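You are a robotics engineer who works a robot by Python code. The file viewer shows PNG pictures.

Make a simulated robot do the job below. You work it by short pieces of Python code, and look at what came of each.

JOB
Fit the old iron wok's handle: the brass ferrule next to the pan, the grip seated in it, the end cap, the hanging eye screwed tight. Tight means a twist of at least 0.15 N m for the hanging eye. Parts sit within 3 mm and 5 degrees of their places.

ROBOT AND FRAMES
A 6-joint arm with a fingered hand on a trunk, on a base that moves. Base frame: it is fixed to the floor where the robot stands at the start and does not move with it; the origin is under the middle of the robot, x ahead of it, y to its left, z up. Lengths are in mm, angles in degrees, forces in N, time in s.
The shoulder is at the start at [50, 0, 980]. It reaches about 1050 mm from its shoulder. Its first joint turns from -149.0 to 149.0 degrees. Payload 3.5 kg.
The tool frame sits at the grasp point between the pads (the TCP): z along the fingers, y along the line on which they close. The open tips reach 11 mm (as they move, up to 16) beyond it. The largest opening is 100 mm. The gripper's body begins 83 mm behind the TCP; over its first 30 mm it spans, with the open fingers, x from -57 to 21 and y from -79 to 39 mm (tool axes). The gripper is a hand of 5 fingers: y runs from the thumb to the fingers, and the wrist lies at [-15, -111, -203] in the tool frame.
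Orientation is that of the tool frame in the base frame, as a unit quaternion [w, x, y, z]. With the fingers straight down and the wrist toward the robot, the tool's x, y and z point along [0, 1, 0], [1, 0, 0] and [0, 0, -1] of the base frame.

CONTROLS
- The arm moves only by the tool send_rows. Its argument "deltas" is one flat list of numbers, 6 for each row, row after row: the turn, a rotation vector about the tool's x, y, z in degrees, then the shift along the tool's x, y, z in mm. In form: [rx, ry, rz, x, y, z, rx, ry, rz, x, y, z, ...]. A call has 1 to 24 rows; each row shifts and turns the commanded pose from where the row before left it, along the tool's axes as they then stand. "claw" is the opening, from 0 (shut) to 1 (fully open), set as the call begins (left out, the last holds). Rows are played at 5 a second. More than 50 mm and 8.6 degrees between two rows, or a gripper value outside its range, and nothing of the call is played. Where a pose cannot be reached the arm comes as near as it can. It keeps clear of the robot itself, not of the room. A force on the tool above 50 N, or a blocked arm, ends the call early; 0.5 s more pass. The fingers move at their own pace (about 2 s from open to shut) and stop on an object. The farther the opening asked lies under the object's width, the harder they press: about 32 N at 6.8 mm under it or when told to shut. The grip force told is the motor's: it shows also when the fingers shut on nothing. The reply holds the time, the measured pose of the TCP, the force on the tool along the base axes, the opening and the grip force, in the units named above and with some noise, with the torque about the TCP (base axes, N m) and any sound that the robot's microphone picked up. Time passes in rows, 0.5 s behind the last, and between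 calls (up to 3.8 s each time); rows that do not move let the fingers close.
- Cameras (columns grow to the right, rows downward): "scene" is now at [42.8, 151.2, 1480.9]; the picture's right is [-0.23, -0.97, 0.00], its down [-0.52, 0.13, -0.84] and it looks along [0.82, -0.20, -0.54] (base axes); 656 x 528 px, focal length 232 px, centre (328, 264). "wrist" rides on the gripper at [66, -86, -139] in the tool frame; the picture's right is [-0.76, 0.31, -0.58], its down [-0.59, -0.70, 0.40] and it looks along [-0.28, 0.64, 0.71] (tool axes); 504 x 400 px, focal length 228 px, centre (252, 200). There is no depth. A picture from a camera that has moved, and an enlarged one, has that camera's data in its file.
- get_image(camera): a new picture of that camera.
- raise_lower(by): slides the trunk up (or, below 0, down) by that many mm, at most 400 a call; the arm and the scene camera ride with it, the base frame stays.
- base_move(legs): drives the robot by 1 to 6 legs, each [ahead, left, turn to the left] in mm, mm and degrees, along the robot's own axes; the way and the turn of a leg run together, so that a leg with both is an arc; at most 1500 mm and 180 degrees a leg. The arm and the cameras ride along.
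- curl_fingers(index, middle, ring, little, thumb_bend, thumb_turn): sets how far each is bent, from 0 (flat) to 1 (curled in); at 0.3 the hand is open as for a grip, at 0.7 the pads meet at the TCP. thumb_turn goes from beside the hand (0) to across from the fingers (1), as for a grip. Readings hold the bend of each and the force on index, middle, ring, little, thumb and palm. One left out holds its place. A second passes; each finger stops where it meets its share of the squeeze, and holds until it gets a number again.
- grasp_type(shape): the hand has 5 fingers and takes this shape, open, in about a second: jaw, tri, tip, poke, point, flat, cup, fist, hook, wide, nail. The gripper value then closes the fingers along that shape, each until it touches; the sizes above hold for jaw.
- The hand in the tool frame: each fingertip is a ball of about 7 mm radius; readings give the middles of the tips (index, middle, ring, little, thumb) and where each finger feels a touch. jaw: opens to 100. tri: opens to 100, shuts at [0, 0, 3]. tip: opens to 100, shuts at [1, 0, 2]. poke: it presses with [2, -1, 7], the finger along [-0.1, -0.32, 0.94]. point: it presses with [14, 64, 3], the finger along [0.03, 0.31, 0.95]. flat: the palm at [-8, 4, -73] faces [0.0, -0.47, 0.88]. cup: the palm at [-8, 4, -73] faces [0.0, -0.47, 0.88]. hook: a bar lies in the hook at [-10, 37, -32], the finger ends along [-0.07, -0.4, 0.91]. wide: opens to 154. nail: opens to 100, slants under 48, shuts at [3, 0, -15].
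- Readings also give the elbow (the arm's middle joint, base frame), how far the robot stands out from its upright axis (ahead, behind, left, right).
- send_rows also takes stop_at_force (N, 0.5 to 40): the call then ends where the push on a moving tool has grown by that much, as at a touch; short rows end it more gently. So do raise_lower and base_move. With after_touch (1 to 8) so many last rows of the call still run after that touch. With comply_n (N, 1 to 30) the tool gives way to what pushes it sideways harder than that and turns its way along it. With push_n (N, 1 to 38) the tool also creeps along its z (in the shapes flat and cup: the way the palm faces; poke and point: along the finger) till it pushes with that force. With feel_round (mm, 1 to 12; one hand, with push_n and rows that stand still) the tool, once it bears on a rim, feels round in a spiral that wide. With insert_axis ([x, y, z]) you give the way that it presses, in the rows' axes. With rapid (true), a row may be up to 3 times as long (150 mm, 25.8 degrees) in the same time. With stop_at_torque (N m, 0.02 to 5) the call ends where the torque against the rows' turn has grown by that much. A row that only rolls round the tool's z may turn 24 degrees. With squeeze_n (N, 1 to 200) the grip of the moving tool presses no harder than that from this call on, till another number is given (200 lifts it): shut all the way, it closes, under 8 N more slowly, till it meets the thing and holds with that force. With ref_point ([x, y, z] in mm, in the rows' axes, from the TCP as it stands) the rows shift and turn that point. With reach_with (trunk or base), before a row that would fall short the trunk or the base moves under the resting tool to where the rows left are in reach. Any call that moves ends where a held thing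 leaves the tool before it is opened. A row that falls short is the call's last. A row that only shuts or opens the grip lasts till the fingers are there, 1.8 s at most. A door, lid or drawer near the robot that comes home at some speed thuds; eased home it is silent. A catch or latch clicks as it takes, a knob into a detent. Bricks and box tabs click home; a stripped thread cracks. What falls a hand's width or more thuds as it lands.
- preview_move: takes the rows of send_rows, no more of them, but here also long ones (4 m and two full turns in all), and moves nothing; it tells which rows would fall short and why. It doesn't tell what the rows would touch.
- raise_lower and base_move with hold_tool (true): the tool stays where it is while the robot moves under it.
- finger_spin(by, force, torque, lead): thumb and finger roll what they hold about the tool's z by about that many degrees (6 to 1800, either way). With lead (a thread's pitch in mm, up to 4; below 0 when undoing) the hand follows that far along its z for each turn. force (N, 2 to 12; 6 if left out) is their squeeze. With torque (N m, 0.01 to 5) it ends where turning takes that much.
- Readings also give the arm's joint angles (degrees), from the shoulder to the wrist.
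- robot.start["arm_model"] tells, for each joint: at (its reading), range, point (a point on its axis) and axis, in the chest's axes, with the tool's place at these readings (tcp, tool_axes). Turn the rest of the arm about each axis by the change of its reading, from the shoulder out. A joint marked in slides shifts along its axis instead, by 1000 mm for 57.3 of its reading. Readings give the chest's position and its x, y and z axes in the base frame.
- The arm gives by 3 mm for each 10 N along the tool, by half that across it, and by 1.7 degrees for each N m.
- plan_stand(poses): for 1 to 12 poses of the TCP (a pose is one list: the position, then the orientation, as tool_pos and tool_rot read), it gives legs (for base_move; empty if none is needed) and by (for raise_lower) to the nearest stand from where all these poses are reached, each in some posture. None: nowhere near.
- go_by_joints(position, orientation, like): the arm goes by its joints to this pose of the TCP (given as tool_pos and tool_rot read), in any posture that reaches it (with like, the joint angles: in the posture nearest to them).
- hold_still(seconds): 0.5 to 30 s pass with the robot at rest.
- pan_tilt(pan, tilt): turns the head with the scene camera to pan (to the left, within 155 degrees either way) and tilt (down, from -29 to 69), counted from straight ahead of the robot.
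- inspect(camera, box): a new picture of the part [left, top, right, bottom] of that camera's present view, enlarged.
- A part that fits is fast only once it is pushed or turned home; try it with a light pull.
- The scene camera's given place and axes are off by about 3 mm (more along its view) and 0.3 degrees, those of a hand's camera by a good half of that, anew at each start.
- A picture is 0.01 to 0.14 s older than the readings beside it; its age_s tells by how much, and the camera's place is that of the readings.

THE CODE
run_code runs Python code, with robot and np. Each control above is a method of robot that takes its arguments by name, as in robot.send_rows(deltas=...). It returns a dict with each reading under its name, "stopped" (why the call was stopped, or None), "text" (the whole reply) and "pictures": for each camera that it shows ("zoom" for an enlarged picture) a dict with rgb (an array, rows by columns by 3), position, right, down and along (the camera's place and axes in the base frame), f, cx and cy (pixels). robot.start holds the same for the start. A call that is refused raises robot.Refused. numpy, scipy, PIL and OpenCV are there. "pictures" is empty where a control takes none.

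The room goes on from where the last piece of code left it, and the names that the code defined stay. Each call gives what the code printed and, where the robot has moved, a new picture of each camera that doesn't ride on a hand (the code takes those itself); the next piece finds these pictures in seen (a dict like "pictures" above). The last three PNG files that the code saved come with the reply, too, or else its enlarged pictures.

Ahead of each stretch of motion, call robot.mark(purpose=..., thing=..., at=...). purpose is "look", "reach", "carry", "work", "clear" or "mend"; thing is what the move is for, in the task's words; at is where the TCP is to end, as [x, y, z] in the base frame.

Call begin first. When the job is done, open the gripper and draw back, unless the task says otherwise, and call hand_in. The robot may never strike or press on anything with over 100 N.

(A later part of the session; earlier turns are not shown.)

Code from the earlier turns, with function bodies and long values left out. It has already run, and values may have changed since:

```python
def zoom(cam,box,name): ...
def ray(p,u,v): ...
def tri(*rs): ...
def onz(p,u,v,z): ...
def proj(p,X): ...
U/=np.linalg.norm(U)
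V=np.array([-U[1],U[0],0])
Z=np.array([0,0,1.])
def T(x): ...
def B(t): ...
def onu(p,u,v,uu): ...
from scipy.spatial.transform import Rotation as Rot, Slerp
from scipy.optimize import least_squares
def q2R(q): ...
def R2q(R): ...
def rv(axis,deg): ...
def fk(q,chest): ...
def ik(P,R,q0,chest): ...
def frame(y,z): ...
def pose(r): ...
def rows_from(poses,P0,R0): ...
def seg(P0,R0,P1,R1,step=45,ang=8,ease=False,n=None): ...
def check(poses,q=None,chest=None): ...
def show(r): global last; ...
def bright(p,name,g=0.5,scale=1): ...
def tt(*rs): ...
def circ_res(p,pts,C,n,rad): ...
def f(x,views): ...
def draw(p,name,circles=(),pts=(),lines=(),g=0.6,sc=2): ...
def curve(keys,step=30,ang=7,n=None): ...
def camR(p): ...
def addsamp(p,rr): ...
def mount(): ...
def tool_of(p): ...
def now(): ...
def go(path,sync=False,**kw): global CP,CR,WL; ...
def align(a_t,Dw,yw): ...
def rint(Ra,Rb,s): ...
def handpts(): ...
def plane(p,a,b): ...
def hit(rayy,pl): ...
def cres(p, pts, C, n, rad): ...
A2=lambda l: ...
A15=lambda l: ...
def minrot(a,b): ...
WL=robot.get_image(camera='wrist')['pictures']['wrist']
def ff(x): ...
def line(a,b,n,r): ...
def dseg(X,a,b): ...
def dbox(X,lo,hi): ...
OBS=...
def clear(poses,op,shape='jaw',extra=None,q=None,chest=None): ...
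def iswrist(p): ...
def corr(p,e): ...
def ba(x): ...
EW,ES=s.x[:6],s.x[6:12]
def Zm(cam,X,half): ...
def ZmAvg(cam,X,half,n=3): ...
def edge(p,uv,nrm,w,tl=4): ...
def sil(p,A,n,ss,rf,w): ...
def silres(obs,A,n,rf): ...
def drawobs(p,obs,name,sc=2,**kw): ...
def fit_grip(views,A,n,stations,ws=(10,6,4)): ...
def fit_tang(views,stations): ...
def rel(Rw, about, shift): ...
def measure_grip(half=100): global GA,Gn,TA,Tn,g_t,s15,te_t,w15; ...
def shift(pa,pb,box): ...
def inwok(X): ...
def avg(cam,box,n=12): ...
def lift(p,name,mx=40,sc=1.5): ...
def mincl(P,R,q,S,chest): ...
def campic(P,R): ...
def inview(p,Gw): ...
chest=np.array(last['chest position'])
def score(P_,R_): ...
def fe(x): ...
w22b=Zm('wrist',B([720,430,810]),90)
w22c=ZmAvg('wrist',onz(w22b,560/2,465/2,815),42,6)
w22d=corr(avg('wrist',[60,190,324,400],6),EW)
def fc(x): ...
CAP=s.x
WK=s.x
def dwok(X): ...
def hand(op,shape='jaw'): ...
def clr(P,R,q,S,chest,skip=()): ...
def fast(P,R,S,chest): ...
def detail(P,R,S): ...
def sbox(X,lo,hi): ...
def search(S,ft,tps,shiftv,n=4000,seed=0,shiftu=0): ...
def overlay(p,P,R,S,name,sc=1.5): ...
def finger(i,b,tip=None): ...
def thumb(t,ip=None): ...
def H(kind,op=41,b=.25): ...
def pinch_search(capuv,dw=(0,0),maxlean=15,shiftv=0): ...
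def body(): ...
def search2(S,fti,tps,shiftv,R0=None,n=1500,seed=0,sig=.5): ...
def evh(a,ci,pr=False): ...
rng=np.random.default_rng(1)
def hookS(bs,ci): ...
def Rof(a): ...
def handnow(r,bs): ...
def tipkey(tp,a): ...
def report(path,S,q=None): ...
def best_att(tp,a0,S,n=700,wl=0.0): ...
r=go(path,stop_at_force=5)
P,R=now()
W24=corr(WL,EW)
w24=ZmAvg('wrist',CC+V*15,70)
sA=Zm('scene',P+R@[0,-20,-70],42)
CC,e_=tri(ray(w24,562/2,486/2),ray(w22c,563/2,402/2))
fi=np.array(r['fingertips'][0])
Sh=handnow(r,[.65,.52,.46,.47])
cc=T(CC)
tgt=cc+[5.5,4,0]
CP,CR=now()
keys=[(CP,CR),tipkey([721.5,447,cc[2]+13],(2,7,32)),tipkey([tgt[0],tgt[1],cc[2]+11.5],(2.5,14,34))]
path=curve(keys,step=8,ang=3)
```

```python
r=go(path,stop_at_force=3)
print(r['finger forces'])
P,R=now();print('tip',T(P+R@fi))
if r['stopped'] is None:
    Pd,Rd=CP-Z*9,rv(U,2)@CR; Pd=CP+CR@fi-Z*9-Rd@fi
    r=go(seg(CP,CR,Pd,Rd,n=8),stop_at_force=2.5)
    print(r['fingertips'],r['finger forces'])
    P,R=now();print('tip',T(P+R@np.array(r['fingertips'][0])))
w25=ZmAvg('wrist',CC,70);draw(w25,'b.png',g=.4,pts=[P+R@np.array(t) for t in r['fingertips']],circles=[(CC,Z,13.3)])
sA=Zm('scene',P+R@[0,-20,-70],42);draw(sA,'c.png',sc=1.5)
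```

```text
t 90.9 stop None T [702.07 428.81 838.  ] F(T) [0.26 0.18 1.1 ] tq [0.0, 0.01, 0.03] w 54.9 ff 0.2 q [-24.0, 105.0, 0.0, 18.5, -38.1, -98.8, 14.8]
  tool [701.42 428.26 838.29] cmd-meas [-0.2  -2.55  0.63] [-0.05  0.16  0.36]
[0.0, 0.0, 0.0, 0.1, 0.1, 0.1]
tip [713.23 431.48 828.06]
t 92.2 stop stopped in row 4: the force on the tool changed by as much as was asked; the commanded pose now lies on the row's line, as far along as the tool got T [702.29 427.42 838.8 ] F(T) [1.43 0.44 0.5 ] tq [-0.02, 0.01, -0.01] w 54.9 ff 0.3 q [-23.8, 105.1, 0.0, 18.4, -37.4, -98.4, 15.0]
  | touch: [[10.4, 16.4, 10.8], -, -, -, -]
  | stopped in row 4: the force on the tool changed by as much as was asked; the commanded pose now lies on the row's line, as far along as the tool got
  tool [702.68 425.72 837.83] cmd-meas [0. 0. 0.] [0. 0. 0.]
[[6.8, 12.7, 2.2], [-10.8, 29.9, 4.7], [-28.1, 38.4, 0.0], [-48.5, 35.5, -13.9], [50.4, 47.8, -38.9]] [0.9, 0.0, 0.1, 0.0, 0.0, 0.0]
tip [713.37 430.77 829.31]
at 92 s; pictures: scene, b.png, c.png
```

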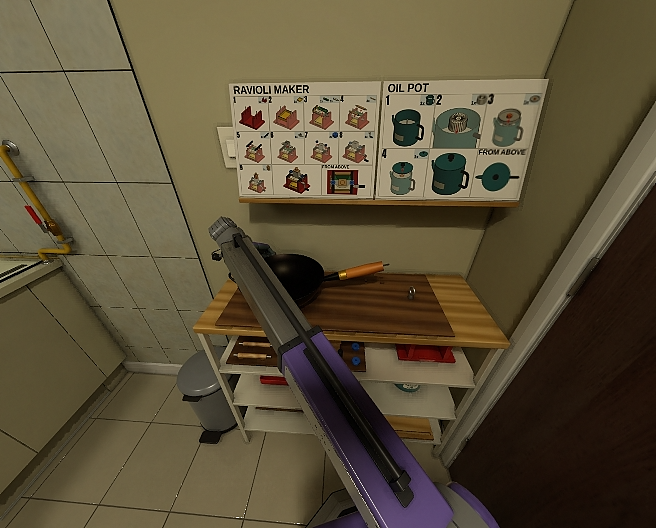

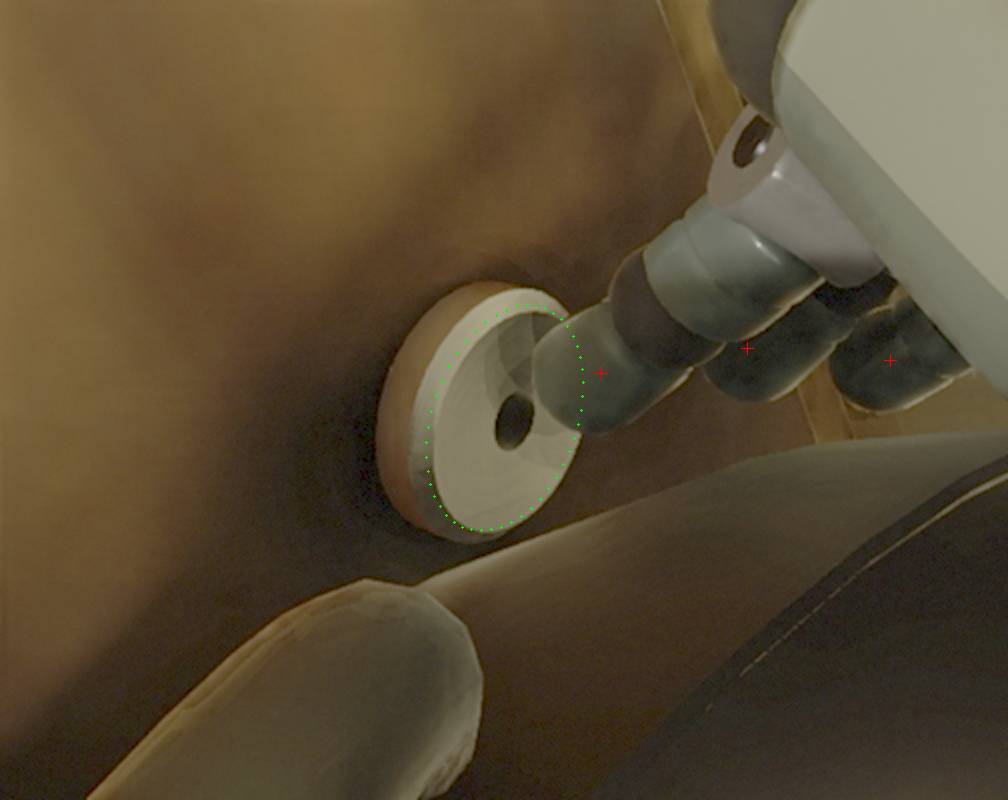

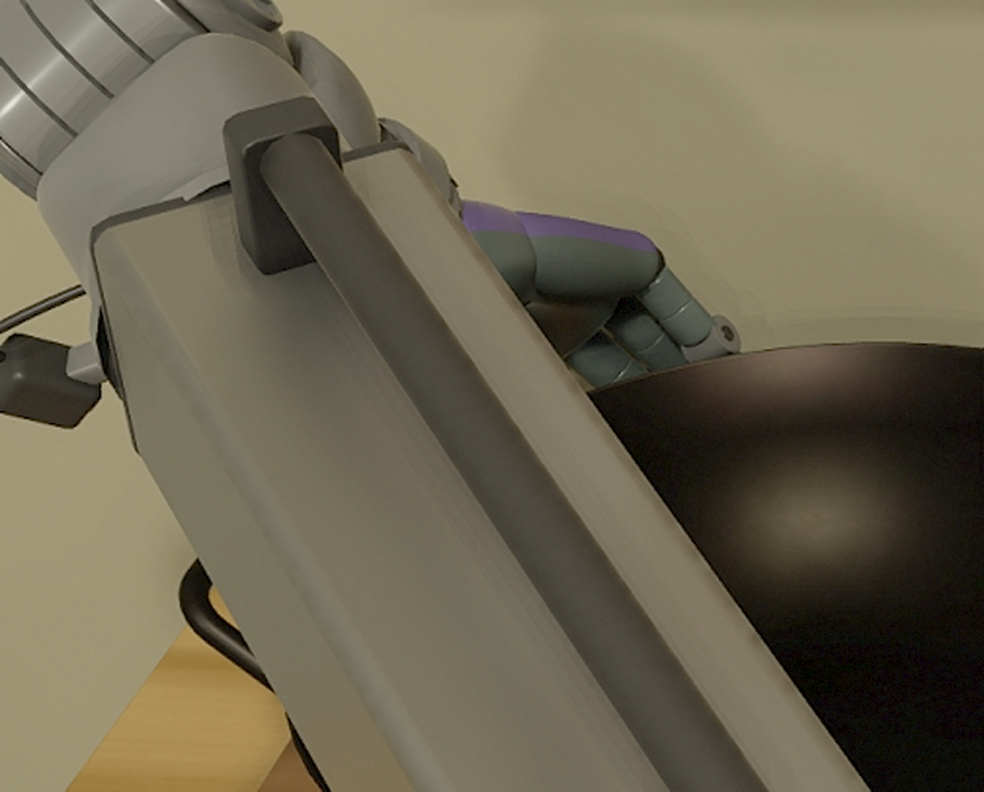

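```python
P,R=now();nail=np.array([10.4,16.4,10.8]);print('touch',T(P+R@nail),'cap',T(CC))
o,d=ray(w25,514/2,421/2);zc=T(P+R@nail)[2];CC2=o+d*(zc-o[2])/d[2];print(T(CC2))
print(T(tri(ray(w25,514/2,421/2),ray(w22c,563/2,402/2))[0]))
def att_of(R_):
    s=least_squares(lambda a:Rot.from_matrix(Rof(a).T@R_).as_rotvec(),[2,14,33]);return s.x
print(att_of(R))
def nailkey(np_,a): R_=Rof(a);return (B(np_)-R_@nail,R_)
n0_=T(P+R@nail)
for dl,a in (((0,0),att_of(R)),((7,18),(2,9,32)),((12,40),(3,3,30)),((15,62),(3,0,28)),((16,82),(3,-1,26))):
    report([nailkey(n0_+[dl[0],dl[1],0],a)],Sh)
for dl in ((-4,-3),(-7,-5)):
    for a in ((2,14,33),(2,17,33),(2,16,38),(0,18,36)): print(dl,a,end=' ');report([nailkey(n0_+[dl[0],dl[1],0],a)],Sh)
```

```text
touch [714.79 429.14 819.52] cap [707.59 424.88 817.24]
[706.57 426.32 819.52]
[707.11 426.02 818.75]
[ 2.97 14.26 33.2 ]
[714. 429. 828.] [-24.  105.   18.4 -38.  -98.   15. ] {'wall': 10, 'board': 15, 'wok': 7, 'helper': 25}
[721. 447. 828.] [-25.  105.   18.5 -40.  -95.   20. ] {'wall': 10, 'board': 19, 'wok': 13, 'helper': 22}
[725. 469. 827.] [-27.  104.   18.1 -42.  -91.   24. ] {'wall': 12, 'board': 20, 'wok': 21, 'helper': 16}
[728. 490. 827.] [-28.  104.   18.3 -43.  -89.   27. ] {'wall': 13, 'board': 20, 'helper': 20}
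[728. 510. 827.] [-29.  104.   18.7 -42.  -88.   30. ] {'wall': 12, 'board': 20}
(-4, -3) (2, 14, 33) [710. 426. 828.] [-24.  105.   18.2 -38.  -99.   16. ] {'wall': 15, 'board': 16, 'wok': 1, 'helper': 22}
(-4, -3) (2, 17, 33) [711. 426. 828.] [ -23.   105.    18.8  -36.  -101.    14. ] {'wall': 11, 'board': 14, 'wok': 4}
(-4, -3) (2, 16, 38) [711. 427. 828.] [ -25.   104.    18.9  -41.  -101.    13. ] {'wall': 12, 'board': 9, 'wok': 4, 'helper': 21}
(-4, -3) (0, 18, 36) [711. 426. 828.] [ -24.   105.    19.4  -38.  -103.    14. ] {'wall': 10, 'board': 10, 'wok': 4}
(-7, -5) (2, 14, 33) [707. 424. 828.] [-24. 105.  18. -38. -99.  16.] {'wall': 18, 'board': 16, 'wok': -2, 'helper': 20}
(-7, -5) (2, 17, 33) [708. 424. 828.] [ -23.   105.    18.6  -36.  -101.    14. ] {'wall': 14, 'ledge': 25, 'board': 14, 'wok': 1, 'helper': 24}
(-7, -5) (2, 16, 38) [708. 425. 828.] [ -25.   104.    18.7  -41.  -101.    12. ] {'wall': 15, 'board': 9, 'wok': 1, 'helper': 18}
(-7, -5) (0, 18, 36) [708. 424. 828.] [ -24.   105.    19.2  -38.  -103.    14. ] {'wall': 13, 'board': 10, 'wok': 1, 'helper': 25}
at 92 s; pictures: none, as the robot has not moved
```

```python
robot.mark(purpose='work',thing='end cap',at=list(nailkey(n0_+[16,82,0],(3,-1,26))[0]))
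CP,CR=now()
path=[(CP,CR)]*2+curve([(CP,CR),nailkey(n0_+[7,18,0],(2,9,32))],step=3.5,ang=2)
r=go(path,sync=True,push_n=3,insert_axis=[float(x) for x in CR.T@(-Z)])
print(r['fingertips'],r['finger forces'])
P,R=now();print('nail',T(P+R@nail))
w26=ZmAvg('wrist',P+R@nail,70);draw(w26,'b.png',g=.4,pts=[P+R@np.array(t) for t in r['fingertips']],circles=[(CC2,Z,13.3)])
```

```text
t 94.3 stop None T [705.95 445.8  832.3 ] F(T) [-0.44  0.07  0.  ] tq [-0.01, -0.01, -0.04] w 55.9 ff 0.1 q [-25.1, 104.4, 0.0, 18.3, -39.8, -95.1, 20.3]
  tool [707.95 444.39 831.94] cmd-meas [ 0.05 -0.82  4.63] [ 0.14 -0.24 -0.24]
[[6.3, 11.3, 3.7], [-10.8, 29.9, 4.7], [-28.1, 38.4, 0.0], [-48.5, 35.5, -13.9], [50.4, 47.8, -38.9]] [0.1, 0.1, 0.1, 0.1, 0.1, 0.0]
nail [721.81 447.99 814.96]
at 94 s; pictures: scene, b.png
```

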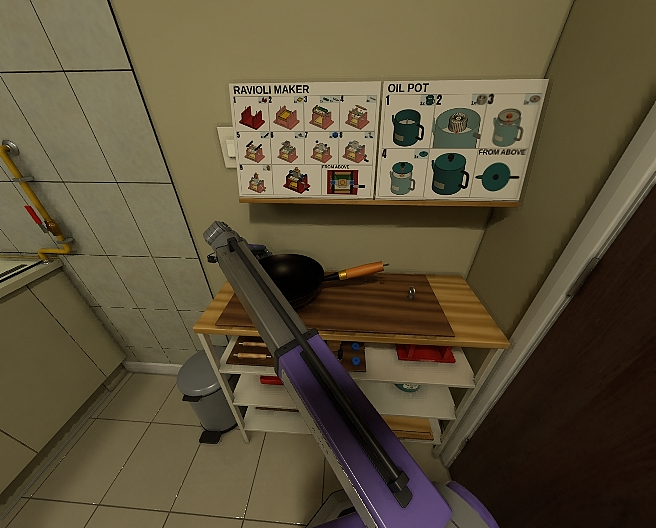

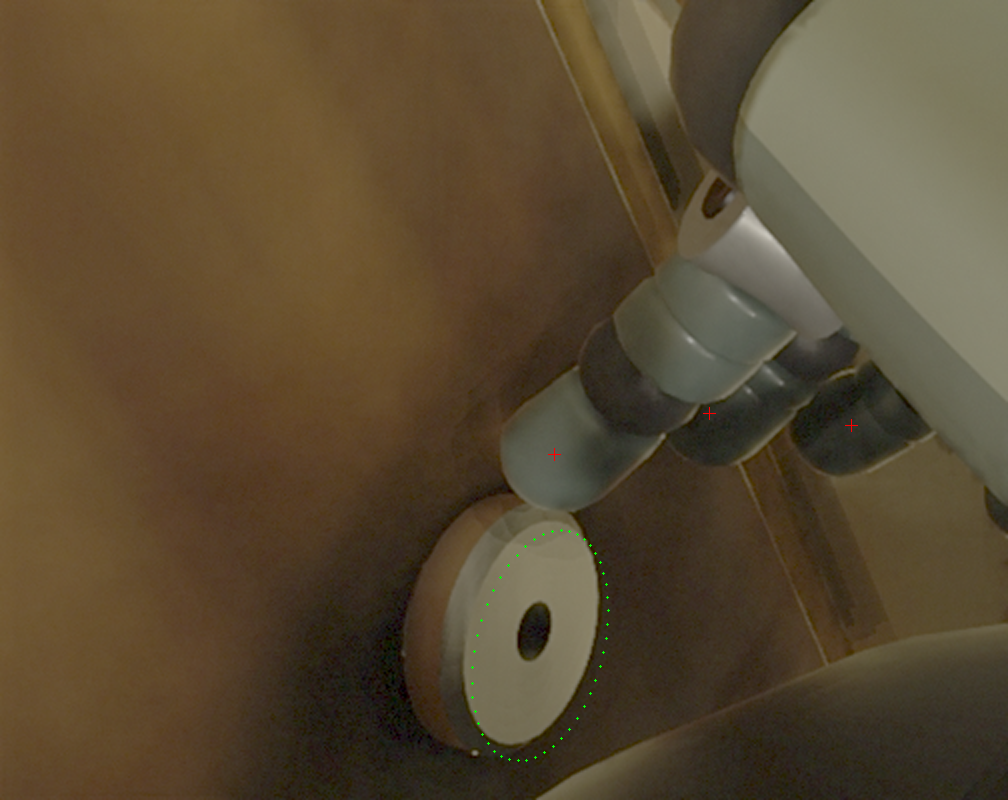

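```python
o,d=ray(w26,534/2,631/2);CC3=o+d*(819.0-o[2])/d[2];print(T(CC3),T(tri(ray(w26,534/2,631/2),ray(w22c,563/2,402/2))[0]))
fi=np.array([6.3,12.5,3.5]);rr_=dict(fingertips=[fi]+r['fingertips'][1:]);Sh=handnow(rr_,[.65,.52,.46,.47])
nail=fi+[3.6,3.7,8.0]
c3=T(CC3)
def evn(a,np_):
    P_,R_=nailkey(np_,a);c,L_,ang=fast(P_,R_,Sh,chest);return min(c['wok']+3,c['helper'],c['wall'],c['ledge'],c['board']+3,(808-L_)+6)
for dz in (-1,2):
    a=np.array([2,16,35.]);np_=c3+[0,0,dz];b=evn(a,np_)
    for j in range(1200):
        a2=a+rng.normal(0,1.5,3);b2=evn(a2,np_)
        if b2>b:a,b=a2,b2
    print(a,b);report([nailkey(np_,a)],Sh);detail(*nailkey(np_,a),Sh)
detail(*nailkey(c3,(2,16,35)),Sh)
```

```text
[706.73 428.52 819.  ] [708.37 424.6  816.31]
[ 8.91 18.63 35.37] 11.694529252781681
[706. 430. 827.] [-24.  105.   18.4 -36.  -99.    7. ] {'wall': 12, 'board': 9, 'wok': 9, 'helper': 16}
  wok 8.7 [ 25. -16. -85.  14.] [689. 495. 894.]
  helper 16.0 [ 18. -26. -92.  14.] [682. 493. 907.]
  wall 11.7 [-48.  42. -46.  10.] [759. 423. 885.]
  board 8.9 [ 50.  48. -40.   9.] [733. 496. 826.]
[11.01 19.91 38.72] 10.510099349434887
[706. 431. 830.] [-25.  105.   18.5 -38.  -99.    3. ] {'wall': 11, 'board': 8, 'wok': 8, 'helper': 13}
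  wok 7.5 [ 6. 12.  4.  7.] [706. 431. 830.]
  helper 13.3 [ 18. -26. -92.  14.] [680. 496. 907.]
  wall 10.8 [-48.  42. -46.  10.] [760. 429. 888.]
  board 7.7 [ 50.  48. -40.   9.] [729. 498. 824.]
  wok 1.3 [-48.  36. -14.   7.] [741. 396. 866.]
  helper 19.7 [ 18. -26. -92.  14.] [686. 495. 908.]
  wall 16.0 [-48.  42. -46.  10.] [755. 416. 889.]
  board 12.0 [ 50.  48. -40.   9.] [740. 492. 829.]
at 94 s; pictures: none, as the robot has not moved
```

```python
robot.mark(purpose='mend',thing='end cap',at=list(nailkey(c3,(9,18.5,35.5))[0]))
CP,CR=now();A1=(9,18.5,35.5)
keys=[(CP,CR),nailkey([720,448,823],(3,10,32.5)),nailkey([713,437,824],(6,15,34)),nailkey([706.5,426.5,823.5],A1)]
path=curve(keys,step=6,ang=2.5);report(path,Sh)
r=go(path,stop_at_force=3)
P,R=now();print('nail',T(P+R@nail))
w27=ZmAvg('wrist',P+R@nail,50);draw(w27,'a.png',g=.4,pts=[P+R@nail,P+R@nail-Z*4.5],circles=[(CC3,Z,13.3)])
```

```text
[718. 449. 831.] [-25.  105.   18.6 -40.  -96.   19. ] {'wall': 10, 'board': 21, 'wok': 13, 'helper': 23}
[717. 448. 833.] [-25.  105.   18.7 -39.  -96.   17. ] {'wall': 10, 'board': 22, 'wok': 12, 'helper': 24}
[714. 444. 833.] [-25.  105.   18.7 -38.  -97.   14. ] {'wall': 10, 'board': 20, 'wok': 10, 'helper': 24}
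[711. 438. 833.] [-24.  105.   18.6 -37.  -98.   12. ] {'wall': 10, 'board': 19, 'wok': 9, 'helper': 23}
[709. 433. 833.] [-24.  105.   18.5 -37.  -98.    9. ] {'wall': 11, 'board': 16, 'wok': 7, 'helper': 21}
[705. 428. 833.] [-24.  105.   18.3 -36.  -99.    7. ] {'wall': 12, 'board': 14, 'wok': 4, 'helper': 18}
t 96.1 stop None T [696.07 423.83 843.1 ] F(T) [ 0.36  0.53 -1.2 ] tq [0.02, 0.02, -0.02] w 55.2 ff 0.0 q [-23.9, 105.5, 0.0, 18.3, -36.5, -98.8, 6.7]
  tool [695.92 423.74 843.5 ] cmd-meas [ 0.36 -0.26 -0.53] [0.15 0.29 0.12]
nail [706.16 426.74 824.04]
at 96 s; pictures: scene, a.png
```

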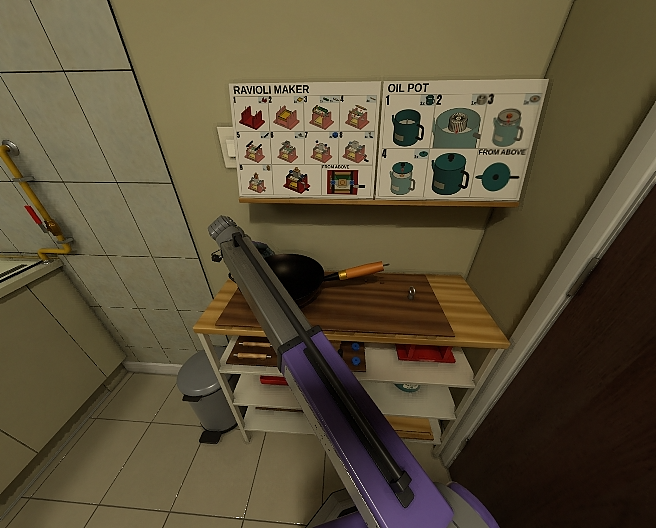

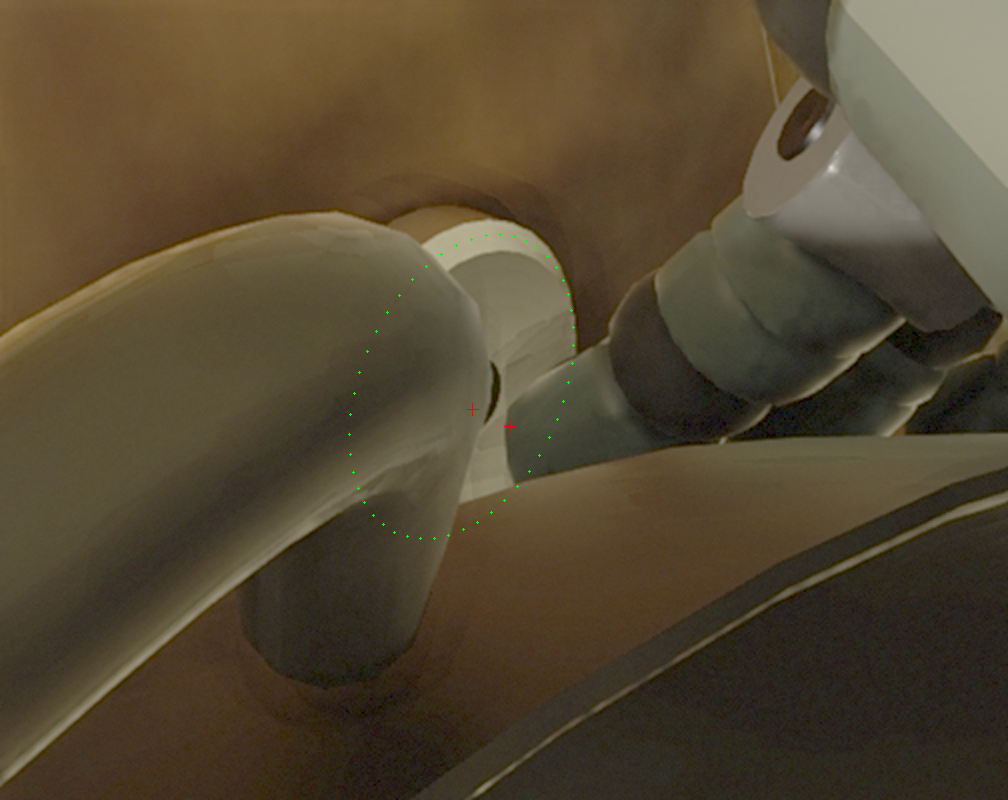

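```python
r=go([(CP-Z*l,CR) for l in np.arange(1.5,11,1.2)],stop_at_force=2.2)
print(r['fingertips'][0],r['finger forces'])
P,R=now();print('nail',T(P+R@nail))
w28=ZmAvg('wrist',P+R@nail,50);draw(w28,'a.png',g=.4,pts=[P+R@nail],circles=[(CC3,Z,13.3)])
```

```text
t 98.5 stop stopped in row 8: the force on the tool changed by as much as was asked; the commanded pose now lies on the row's line, as far along as the tool got T [695.72 424.98 835.3 ] F(T) [ 0.37 -0.51  0.2 ] tq [0.01, 0.0, 0.0] w 55.3 ff 0.8 q [-24.0, 105.0, 0.0, 18.1, -36.5, -98.4, 7.1]
  | touch: [[10.6, 17.3, 6.5], -, -, -, -]
  | stopped in row 8: the force on the tool changed by as much as was asked; the commanded pose now lies on the row's line, as far along as the tool got
  tool [694.92 424.24 835.39] cmd-meas [0. 0. 0.] [0. 0. 0.]
[5.2, 12.2, 2.9] [1.0, 0.1, 0.1, 0.0, 0.1, 0.0]
nail [705.14 427.24 815.91]
at 98 s; pictures: scene, a.png
```

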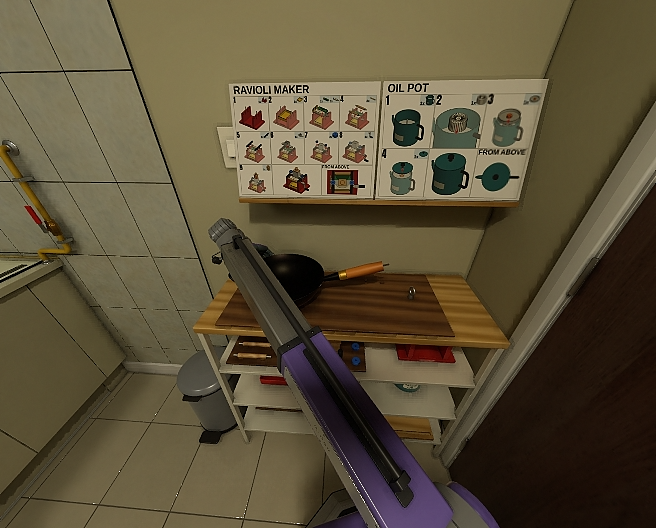

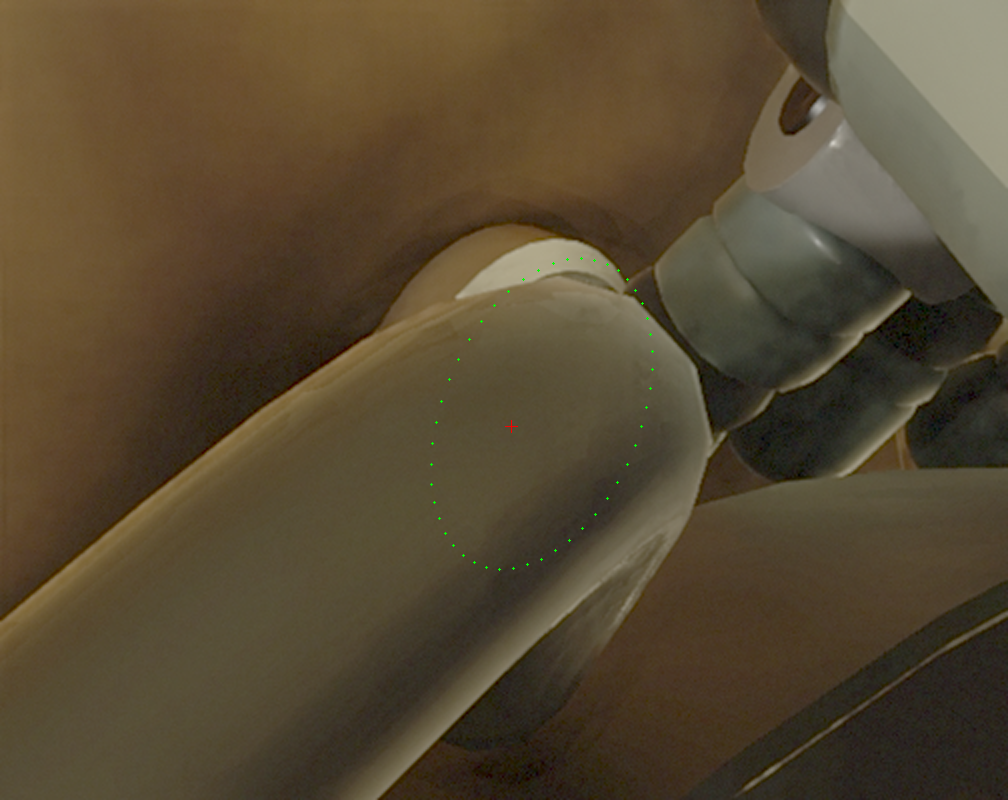

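```python
robot.mark(purpose='work',thing='end cap',at=list(nailkey([727,508,816],(3,0,27))[0]))
CP,CR=now();n1=T(CP+CR@nail)
path=curve([(CP,CR),nailkey([718,455,n1[2]],(5,9,33))],step=3,ang=2);report(path[::3],Sh)
r=go(path,sync=True,push_n=2,insert_axis=[float(x) for x in CR.T@(-Z)])
print(r['fingertips'][0],r['finger forces'])
P,R=now();print('nail',T(P+R@nail))
w29=ZmAvg('wrist',P+R@nail,70);draw(w29,'a.png',g=.4,pts=[P+R@nail],circles=[(CC3,Z,13.3)])
```

```text
[705. 432. 825.] [-24.  105.   18.2 -37.  -98.    8. ] {'wall': 13, 'board': 7, 'wok': 8, 'helper': 13}
[709. 440. 825.] [-25.  105.   18.2 -38.  -97.   11. ] {'wall': 13, 'board': 10, 'wok': 11, 'helper': 14}
[712. 448. 825.] [-25.  104.   18.2 -39.  -95.   14. ] {'wall': 13, 'board': 13, 'wok': 14, 'helper': 14}
[716. 456. 825.] [-26.  104.   18.3 -40.  -94.   18. ] {'wall': 13, 'board': 15, 'wok': 17, 'helper': 13}
t 101.0 stop None T [704.86 452.06 833.5 ] F(T) [-1.09  0.82  3.7 ] tq [0.03, -0.07, -0.03] w 54.9 ff 2.5 q [-25.8, 104.3, 0.0, 18.3, -40.0, -94.2, 17.5]
  | touch: [[7.6, 19.2, 8.2], -, -, -, -]
  tool [705.57 452.47 833.54] cmd-meas [-0.99 -0.69 -0.24] [-0.14  0.03  0.05]
[6.3, 15.4, 4.5] [5.3, 0.0, 0.0, 0.0, 0.1, 0.0]
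nail [718.95 455.67 816.12]
at 101 s; pictures: scene, a.png
```

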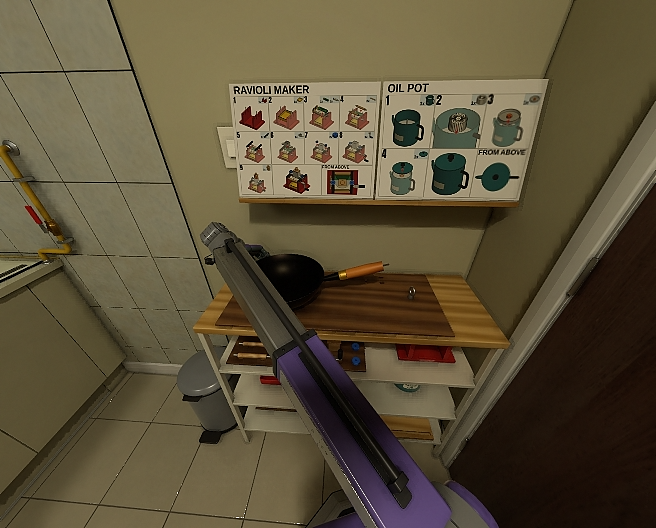

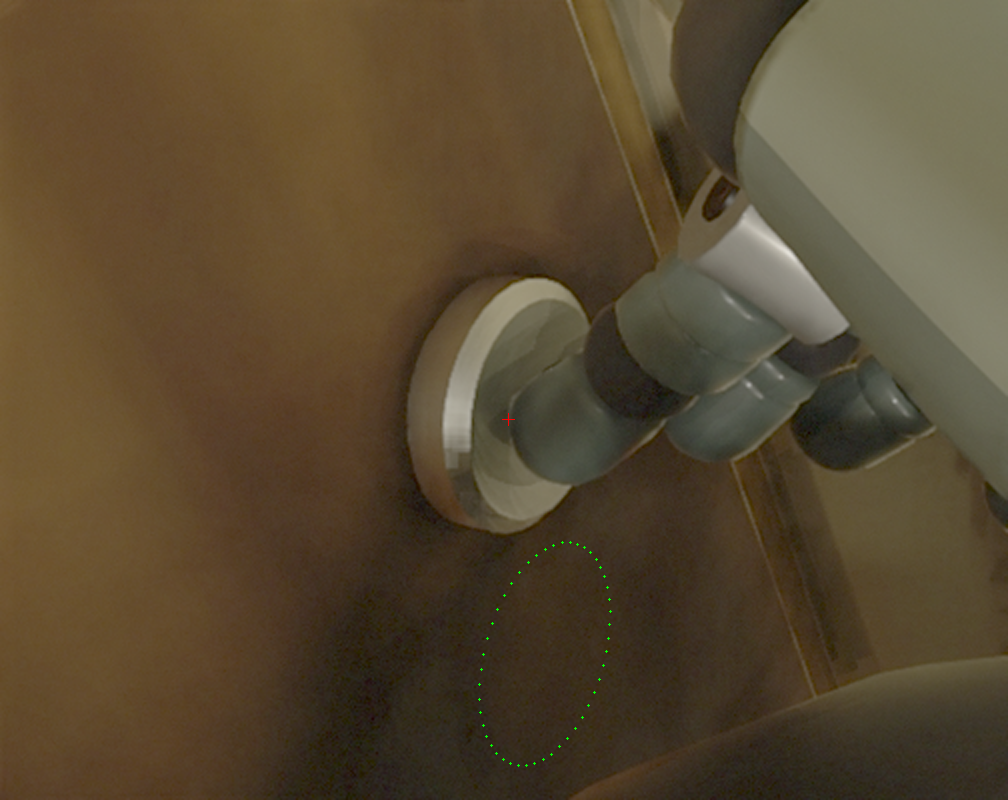

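```python
print('board corner',T(onz(W24,403/2,297/2,809.5)),T(onz(W24,0,718/2,809.5)))
print('helper',tt(ray(w27,400/2,300/2),ray(w22d,295/2,595/2)))
for cu in ((720,505),(724,510),(727,512),(724,515),(730,512)): print(cu,pinch_search(cu,maxlean=5),pinch_search(cu,maxlean=10))
CP,CR=now();n1=T(CP+CR@nail)
path=curve([(CP,CR),nailkey([725,482,n1[2]],(4,3,31)),nailkey([725.5,512,n1[2]],(4,0,27))],step=4,ang=2);report(path[::2]+path[-1:],Sh)
```

```text
board corner [756.79 529.95 809.5 ] [606.58 532.31 809.5 ]
helper (array([646.97, 511.31, 899.69]), array([0.3, 0.3]))
(720, 505) (6, 15, 5, 751, 72, {'wok': 6, 'helper': 9, 'wall': 15}) (10, -15, 10, 802, 89, {'wok': 10, 'helper': 11, 'wall': 16})
(724, 510) (9, -5, 5, 779, 80, {'wok': 9, 'helper': 10, 'wall': 13}) (13, -25, 10, 826, 95, {'wok': 13, 'helper': 13, 'wall': 13})
(727, 512) (11, 0, 5, 776, 78, {'wok': 11, 'helper': 11, 'wall': 11}) (11, 0, 5, 776, 78, {'wok': 11, 'helper': 11, 'wall': 11})
(724, 515) (12, -15, 5, 797, 86, {'wok': 12, 'helper': 12, 'wall': 13}) (13, -30, 10, 839, 98, {'wok': 16, 'helper': 16, 'wall': 13})
(730, 512) (9, -35, 5, 835, 97, {'wok': 9, 'helper': 15, 'wall': 9}) (9, -35, 5, 835, 97, {'wok': 9, 'helper': 15, 'wall': 9})
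[718. 461. 825.] [-26.  104.   18.4 -41.  -94.   19. ] {'wall': 12, 'board': 16, 'wok': 20, 'helper': 14}
[720. 468. 825.] [-27.  104.   18.4 -41.  -93.   20. ] {'wall': 12, 'board': 16, 'wok': 23, 'helper': 15}
[721. 476. 825.] [-27.  104.   18.5 -42.  -92.   22. ] {'wall': 13, 'board': 17, 'helper': 16}
[722. 484. 825.] [-28.  104.   18.5 -43.  -91.   24. ] {'wall': 14, 'board': 17, 'helper': 17}
[722. 492. 825.] [-28.  104.   18.6 -43.  -90.   25. ] {'wall': 15, 'board': 17, 'helper': 20}
[722. 500. 825.] [-28.  103.   18.6 -43.  -89.   26. ] {'wall': 16, 'board': 17, 'helper': 22}
[722. 508. 825.] [-29.  103.   18.7 -42.  -88.   28. ] {'wall': 17, 'board': 17, 'helper': 24}
[722. 512. 825.] [-29.  103.   18.7 -42.  -88.   28. ] {'wall': 17, 'board': 17, 'helper': 25}
at 101 s; pictures: none, as the robot has not moved
```

```python
r=go(path,sync=True,push_n=2,insert_axis=[float(x) for x in rint(CR,path[-1][1],.5).T@(-Z)])
print(r['fingertips'][0],r['finger forces'])
P,R=now();print('nail',T(P+R@nail))
w30=ZmAvg('wrist',P+R@nail,70);draw(w30,'a.png',g=.4,pts=[P+R@nail])
```

```text
t 104.4 stop None T [709.14 505.48 831.9 ] F(T) [ 0.14 -0.79  1.1 ] tq [0.02, -0.03, -0.02] w 53.8 ff 1.2 q [-28.7, 103.7, 0.0, 18.6, -41.9, -88.1, 28.2]
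  | touch: [[10.1, 14.6, 9.1], -, -, -, -]
  tool [709.35 506.98 831.73] cmd-meas [ 0.24  0.3  -0.86] [-0.28 -0.22 -0.04]
[7.6, 13.6, 3.1] [1.4, 0.1, 0.1, 0.1, 0.1, 0.0]
nail [725.21 511.71 816.94]
at 104 s; pictures: scene, a.png
```

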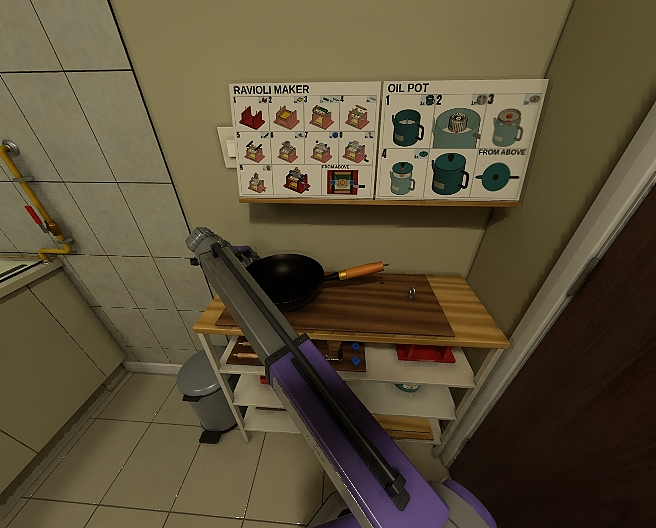

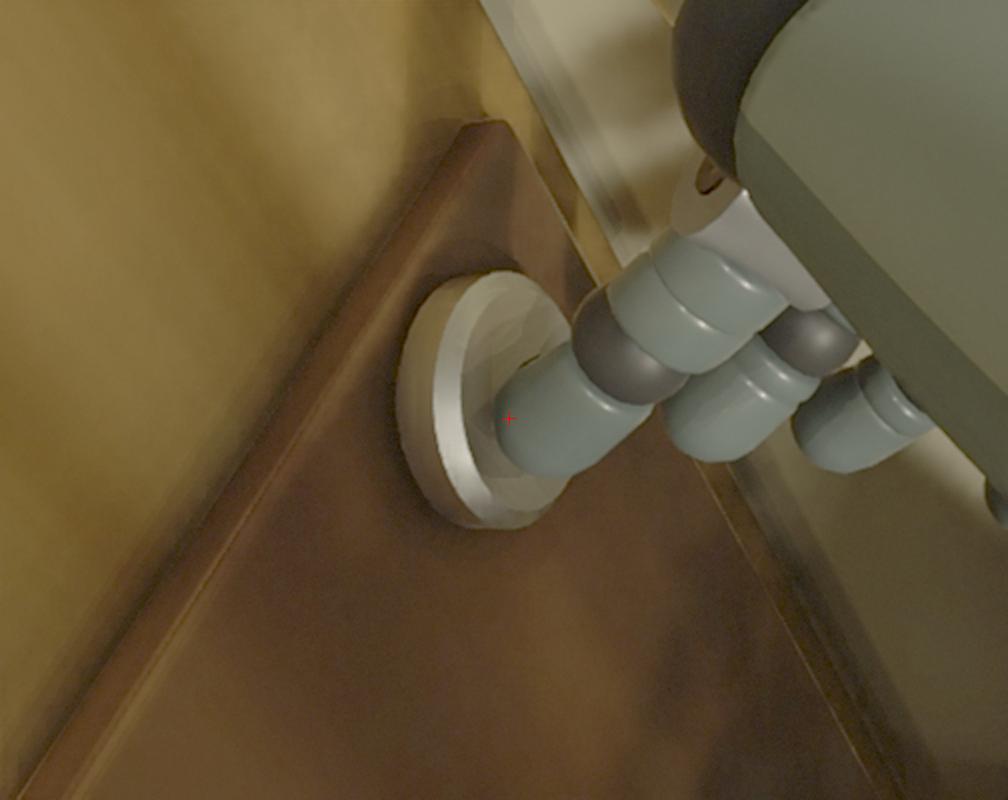

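```python
CP,CR=now();Rn_=Rof((0,0,5))
keys=[(CP,CR),(CP+Z*14,CR),(B([708,503,885]),rint(CR,Rn_,.5)),(B([700,500,936]),Rn_)]
path=curve(keys,step=14,ang=5);report(path,Sh);report(path[-1:],H('tip',100))
robot.mark(purpose='reach',thing='end cap',at=list(B([725,510,806])))
r=go(path)
w31=ZmAvg('wrist',B([724,510,815]),42);draw(w31,'a.png',g=.5)
r=show(robot.grasp_type(shape='nail'));print(r['fingertips'],r['bend'])
W31=corr(robot.get_image(camera='wrist')['pictures']['wrist'],EW);draw(W31,'b.png',g=.5)
```

```text
[722. 512. 839.] [-29.  104.   18.9 -42.  -89.   28. ] {'wall': 17}
[721. 511. 852.] [-28.  106.   18.8 -40.  -89.   29. ] {'wall': 17}
[721. 510. 866.] [-28.  107.   18.6 -37.  -88.   30. ] {'wall': 17}
[720. 509. 879.] [-27.  108.   18.4 -35.  -88.   31. ] {'wall': 17}
[719. 508. 892.] [-26.  110.   18.3 -33.  -87.   32. ] {'wall': 18}
[718. 507. 906.] [-26.  111.   18.2 -31.  -87.   33. ] {'wall': 19, 'ledge': 20}
[715. 506. 919.] [-25. 112.  18. -29. -87.  34.] {'wall': 21, 'ledge': 17}
[712. 506. 932.] [-25.  113.   17.9 -27.  -87.   36. ] {'wall': 23, 'ledge': 14}
[757. 501. 932.] [-25.  113.   17.9 -27.  -87.   36. ] {'wall': 15, 'ledge': 14, 'helper': 23}
t 106.6 stop None T [699.57 499.19 936.2 ] F(T) [0.46 0.56 0.5 ] tq [0.02, 0.03, -0.03] w 53.0 ff 0.1 q [-24.9, 113.1, 0.0, 17.8, -27.1, -86.6, 35.3]
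  tool [700.01 500.67 937.04] cmd-meas [-0.01 -0.67 -1.04] [0.18 0.05 0.12]
t 107.5 stop None T [699.73 499.34 935.7 ] F(T) [ 0.18 -0.26 -0.4 ] tq [0.0, 0.03, 0.03] w 99.8 ff 0.0 q [-24.9, 113.1, 0.0, 17.8, -27.1, -86.6, 35.3]
[[1.2, 54.3, 0.3], [-9.3, -11.7, -29.8], [-24.9, -15.1, -35.4], [-35.3, -13.3, -42.7], [6.7, -53.2, 4.7]] [0.3, 0.9, 0.91, 0.92, 0.2, 0.83]
at 108 s; pictures: scene, a.png, b.png
```

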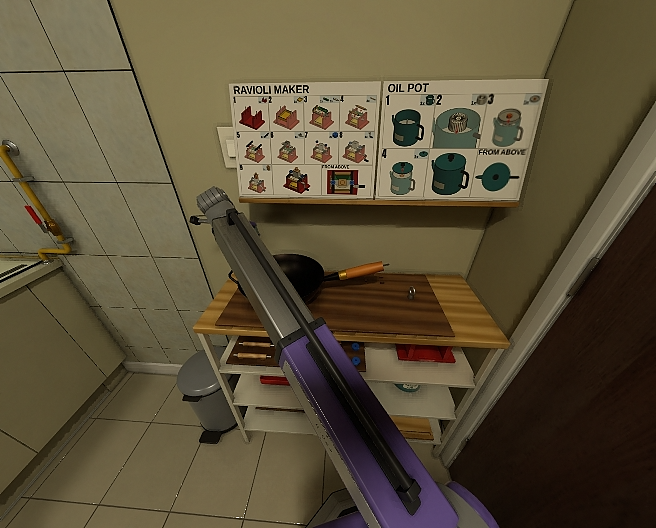

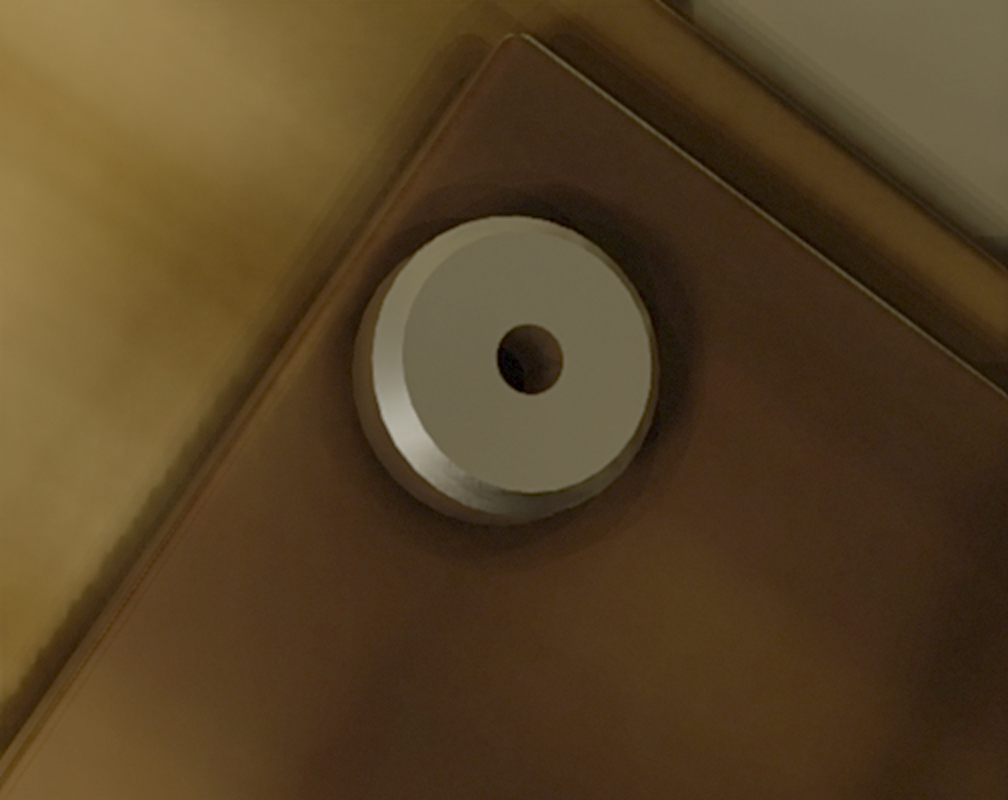

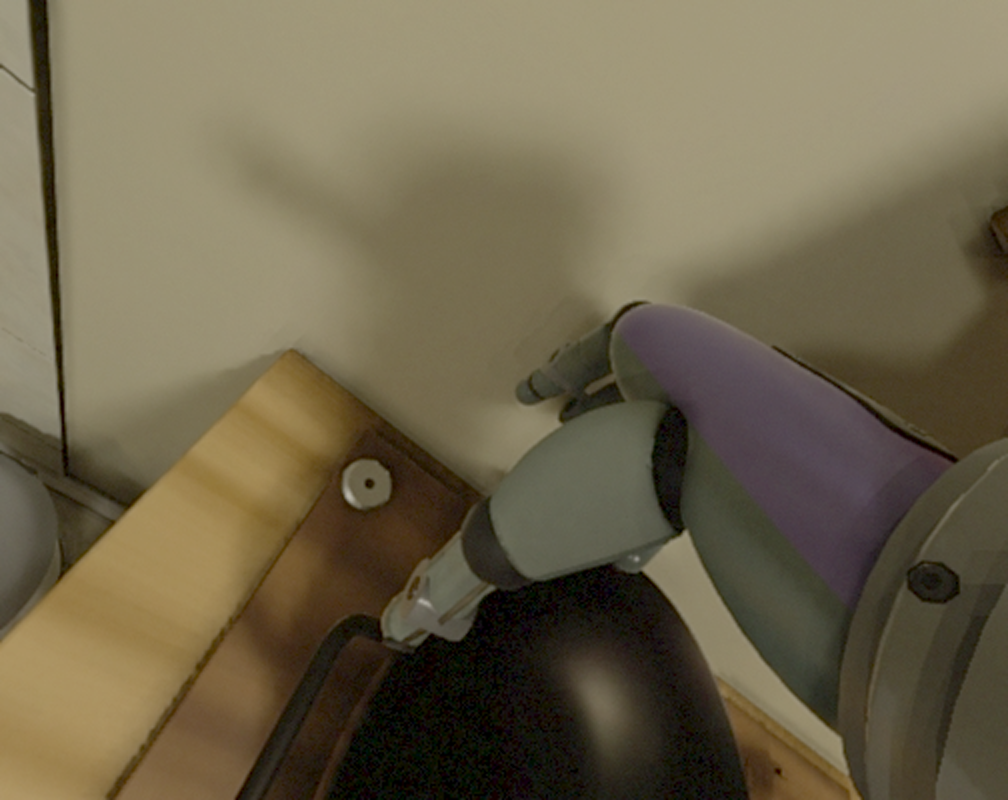

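```python
ct=A2([(403,360),(440,268),(525,231),(620,272),(652,365),(620,452),(535,492),(440,455)]);cm=A2([(372,370),(405,268),(505,215),(410,470),(505,515)]);cb=A2([(354,385),(400,485),(490,524)]);ch=A2([(497,359),(530,324),(563,360),(531,394)])
for zb in (808,810):
    def fc(x):
        Cb=B([x[0],x[1],zb])
        return np.r_[cres(w31,cb,Cb,Z,x[2]),cres(w31,cm,Cb+Z*x[3],Z,x[2]),cres(w31,ct,Cb+Z*x[4],Z,x[5]),cres(w31,ch,Cb+Z*x[4],Z,x[6])]
    s=least_squares(fc,[724,510,15,6,9,13,3.3]);print(s.x,np.abs(s.fun).max())
CAP2=s.x
path=seg(CP,CR,B([712,506,922]),Rn_,n=7)+[(B([712,506,922]),Rn_)]*2
r=go(path,claw=0.42);print(r['fingertips'],r['bend'])
P,R=now()
w32=ZmAvg('wrist',P+R@[0,-5,-15],90);draw(w32,'a.png',g=.5,pts=[P+R@np.array(t) for t in r['fingertips']])
sA=Zm('scene',P+R@[0,-20,-40],36);draw(sA,'b.png',sc=1.5)
```

```text
[730.47 511.81  15.3    4.46   6.96  13.25   3.52] 0.38469617530833256
[729.58 512.33  15.19   4.43   6.91  13.15   3.5 ] 0.3817748120195182
t 109.5 stop None T [711.23 505.18 921.5 ] F(T) [ 0.24 -0.45  0.3 ] tq [-0.01, 0.02, 0.0] w 42.2 ff 0.1 q [-24.6, 111.8, 0.0, 18.1, -27.0, -85.4, 35.7]
  | mean force: [0.49, 0.23, -0.15]
  tool [711.33 505.94 921.45] cmd-meas [0.67 0.06 0.55] [0.04 0.07 0.19]
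[[2.2, 28.4, -14.1], [-8.8, -12.2, -33.1], [-23.0, -16.8, -41.3], [-32.9, -16.3, -49.6], [1.2, -28.0, -13.7]] [0.63, 0.91, 0.94, 0.96, 0.44, 1.0]
at 110 s; pictures: scene, a.png, b.png
```

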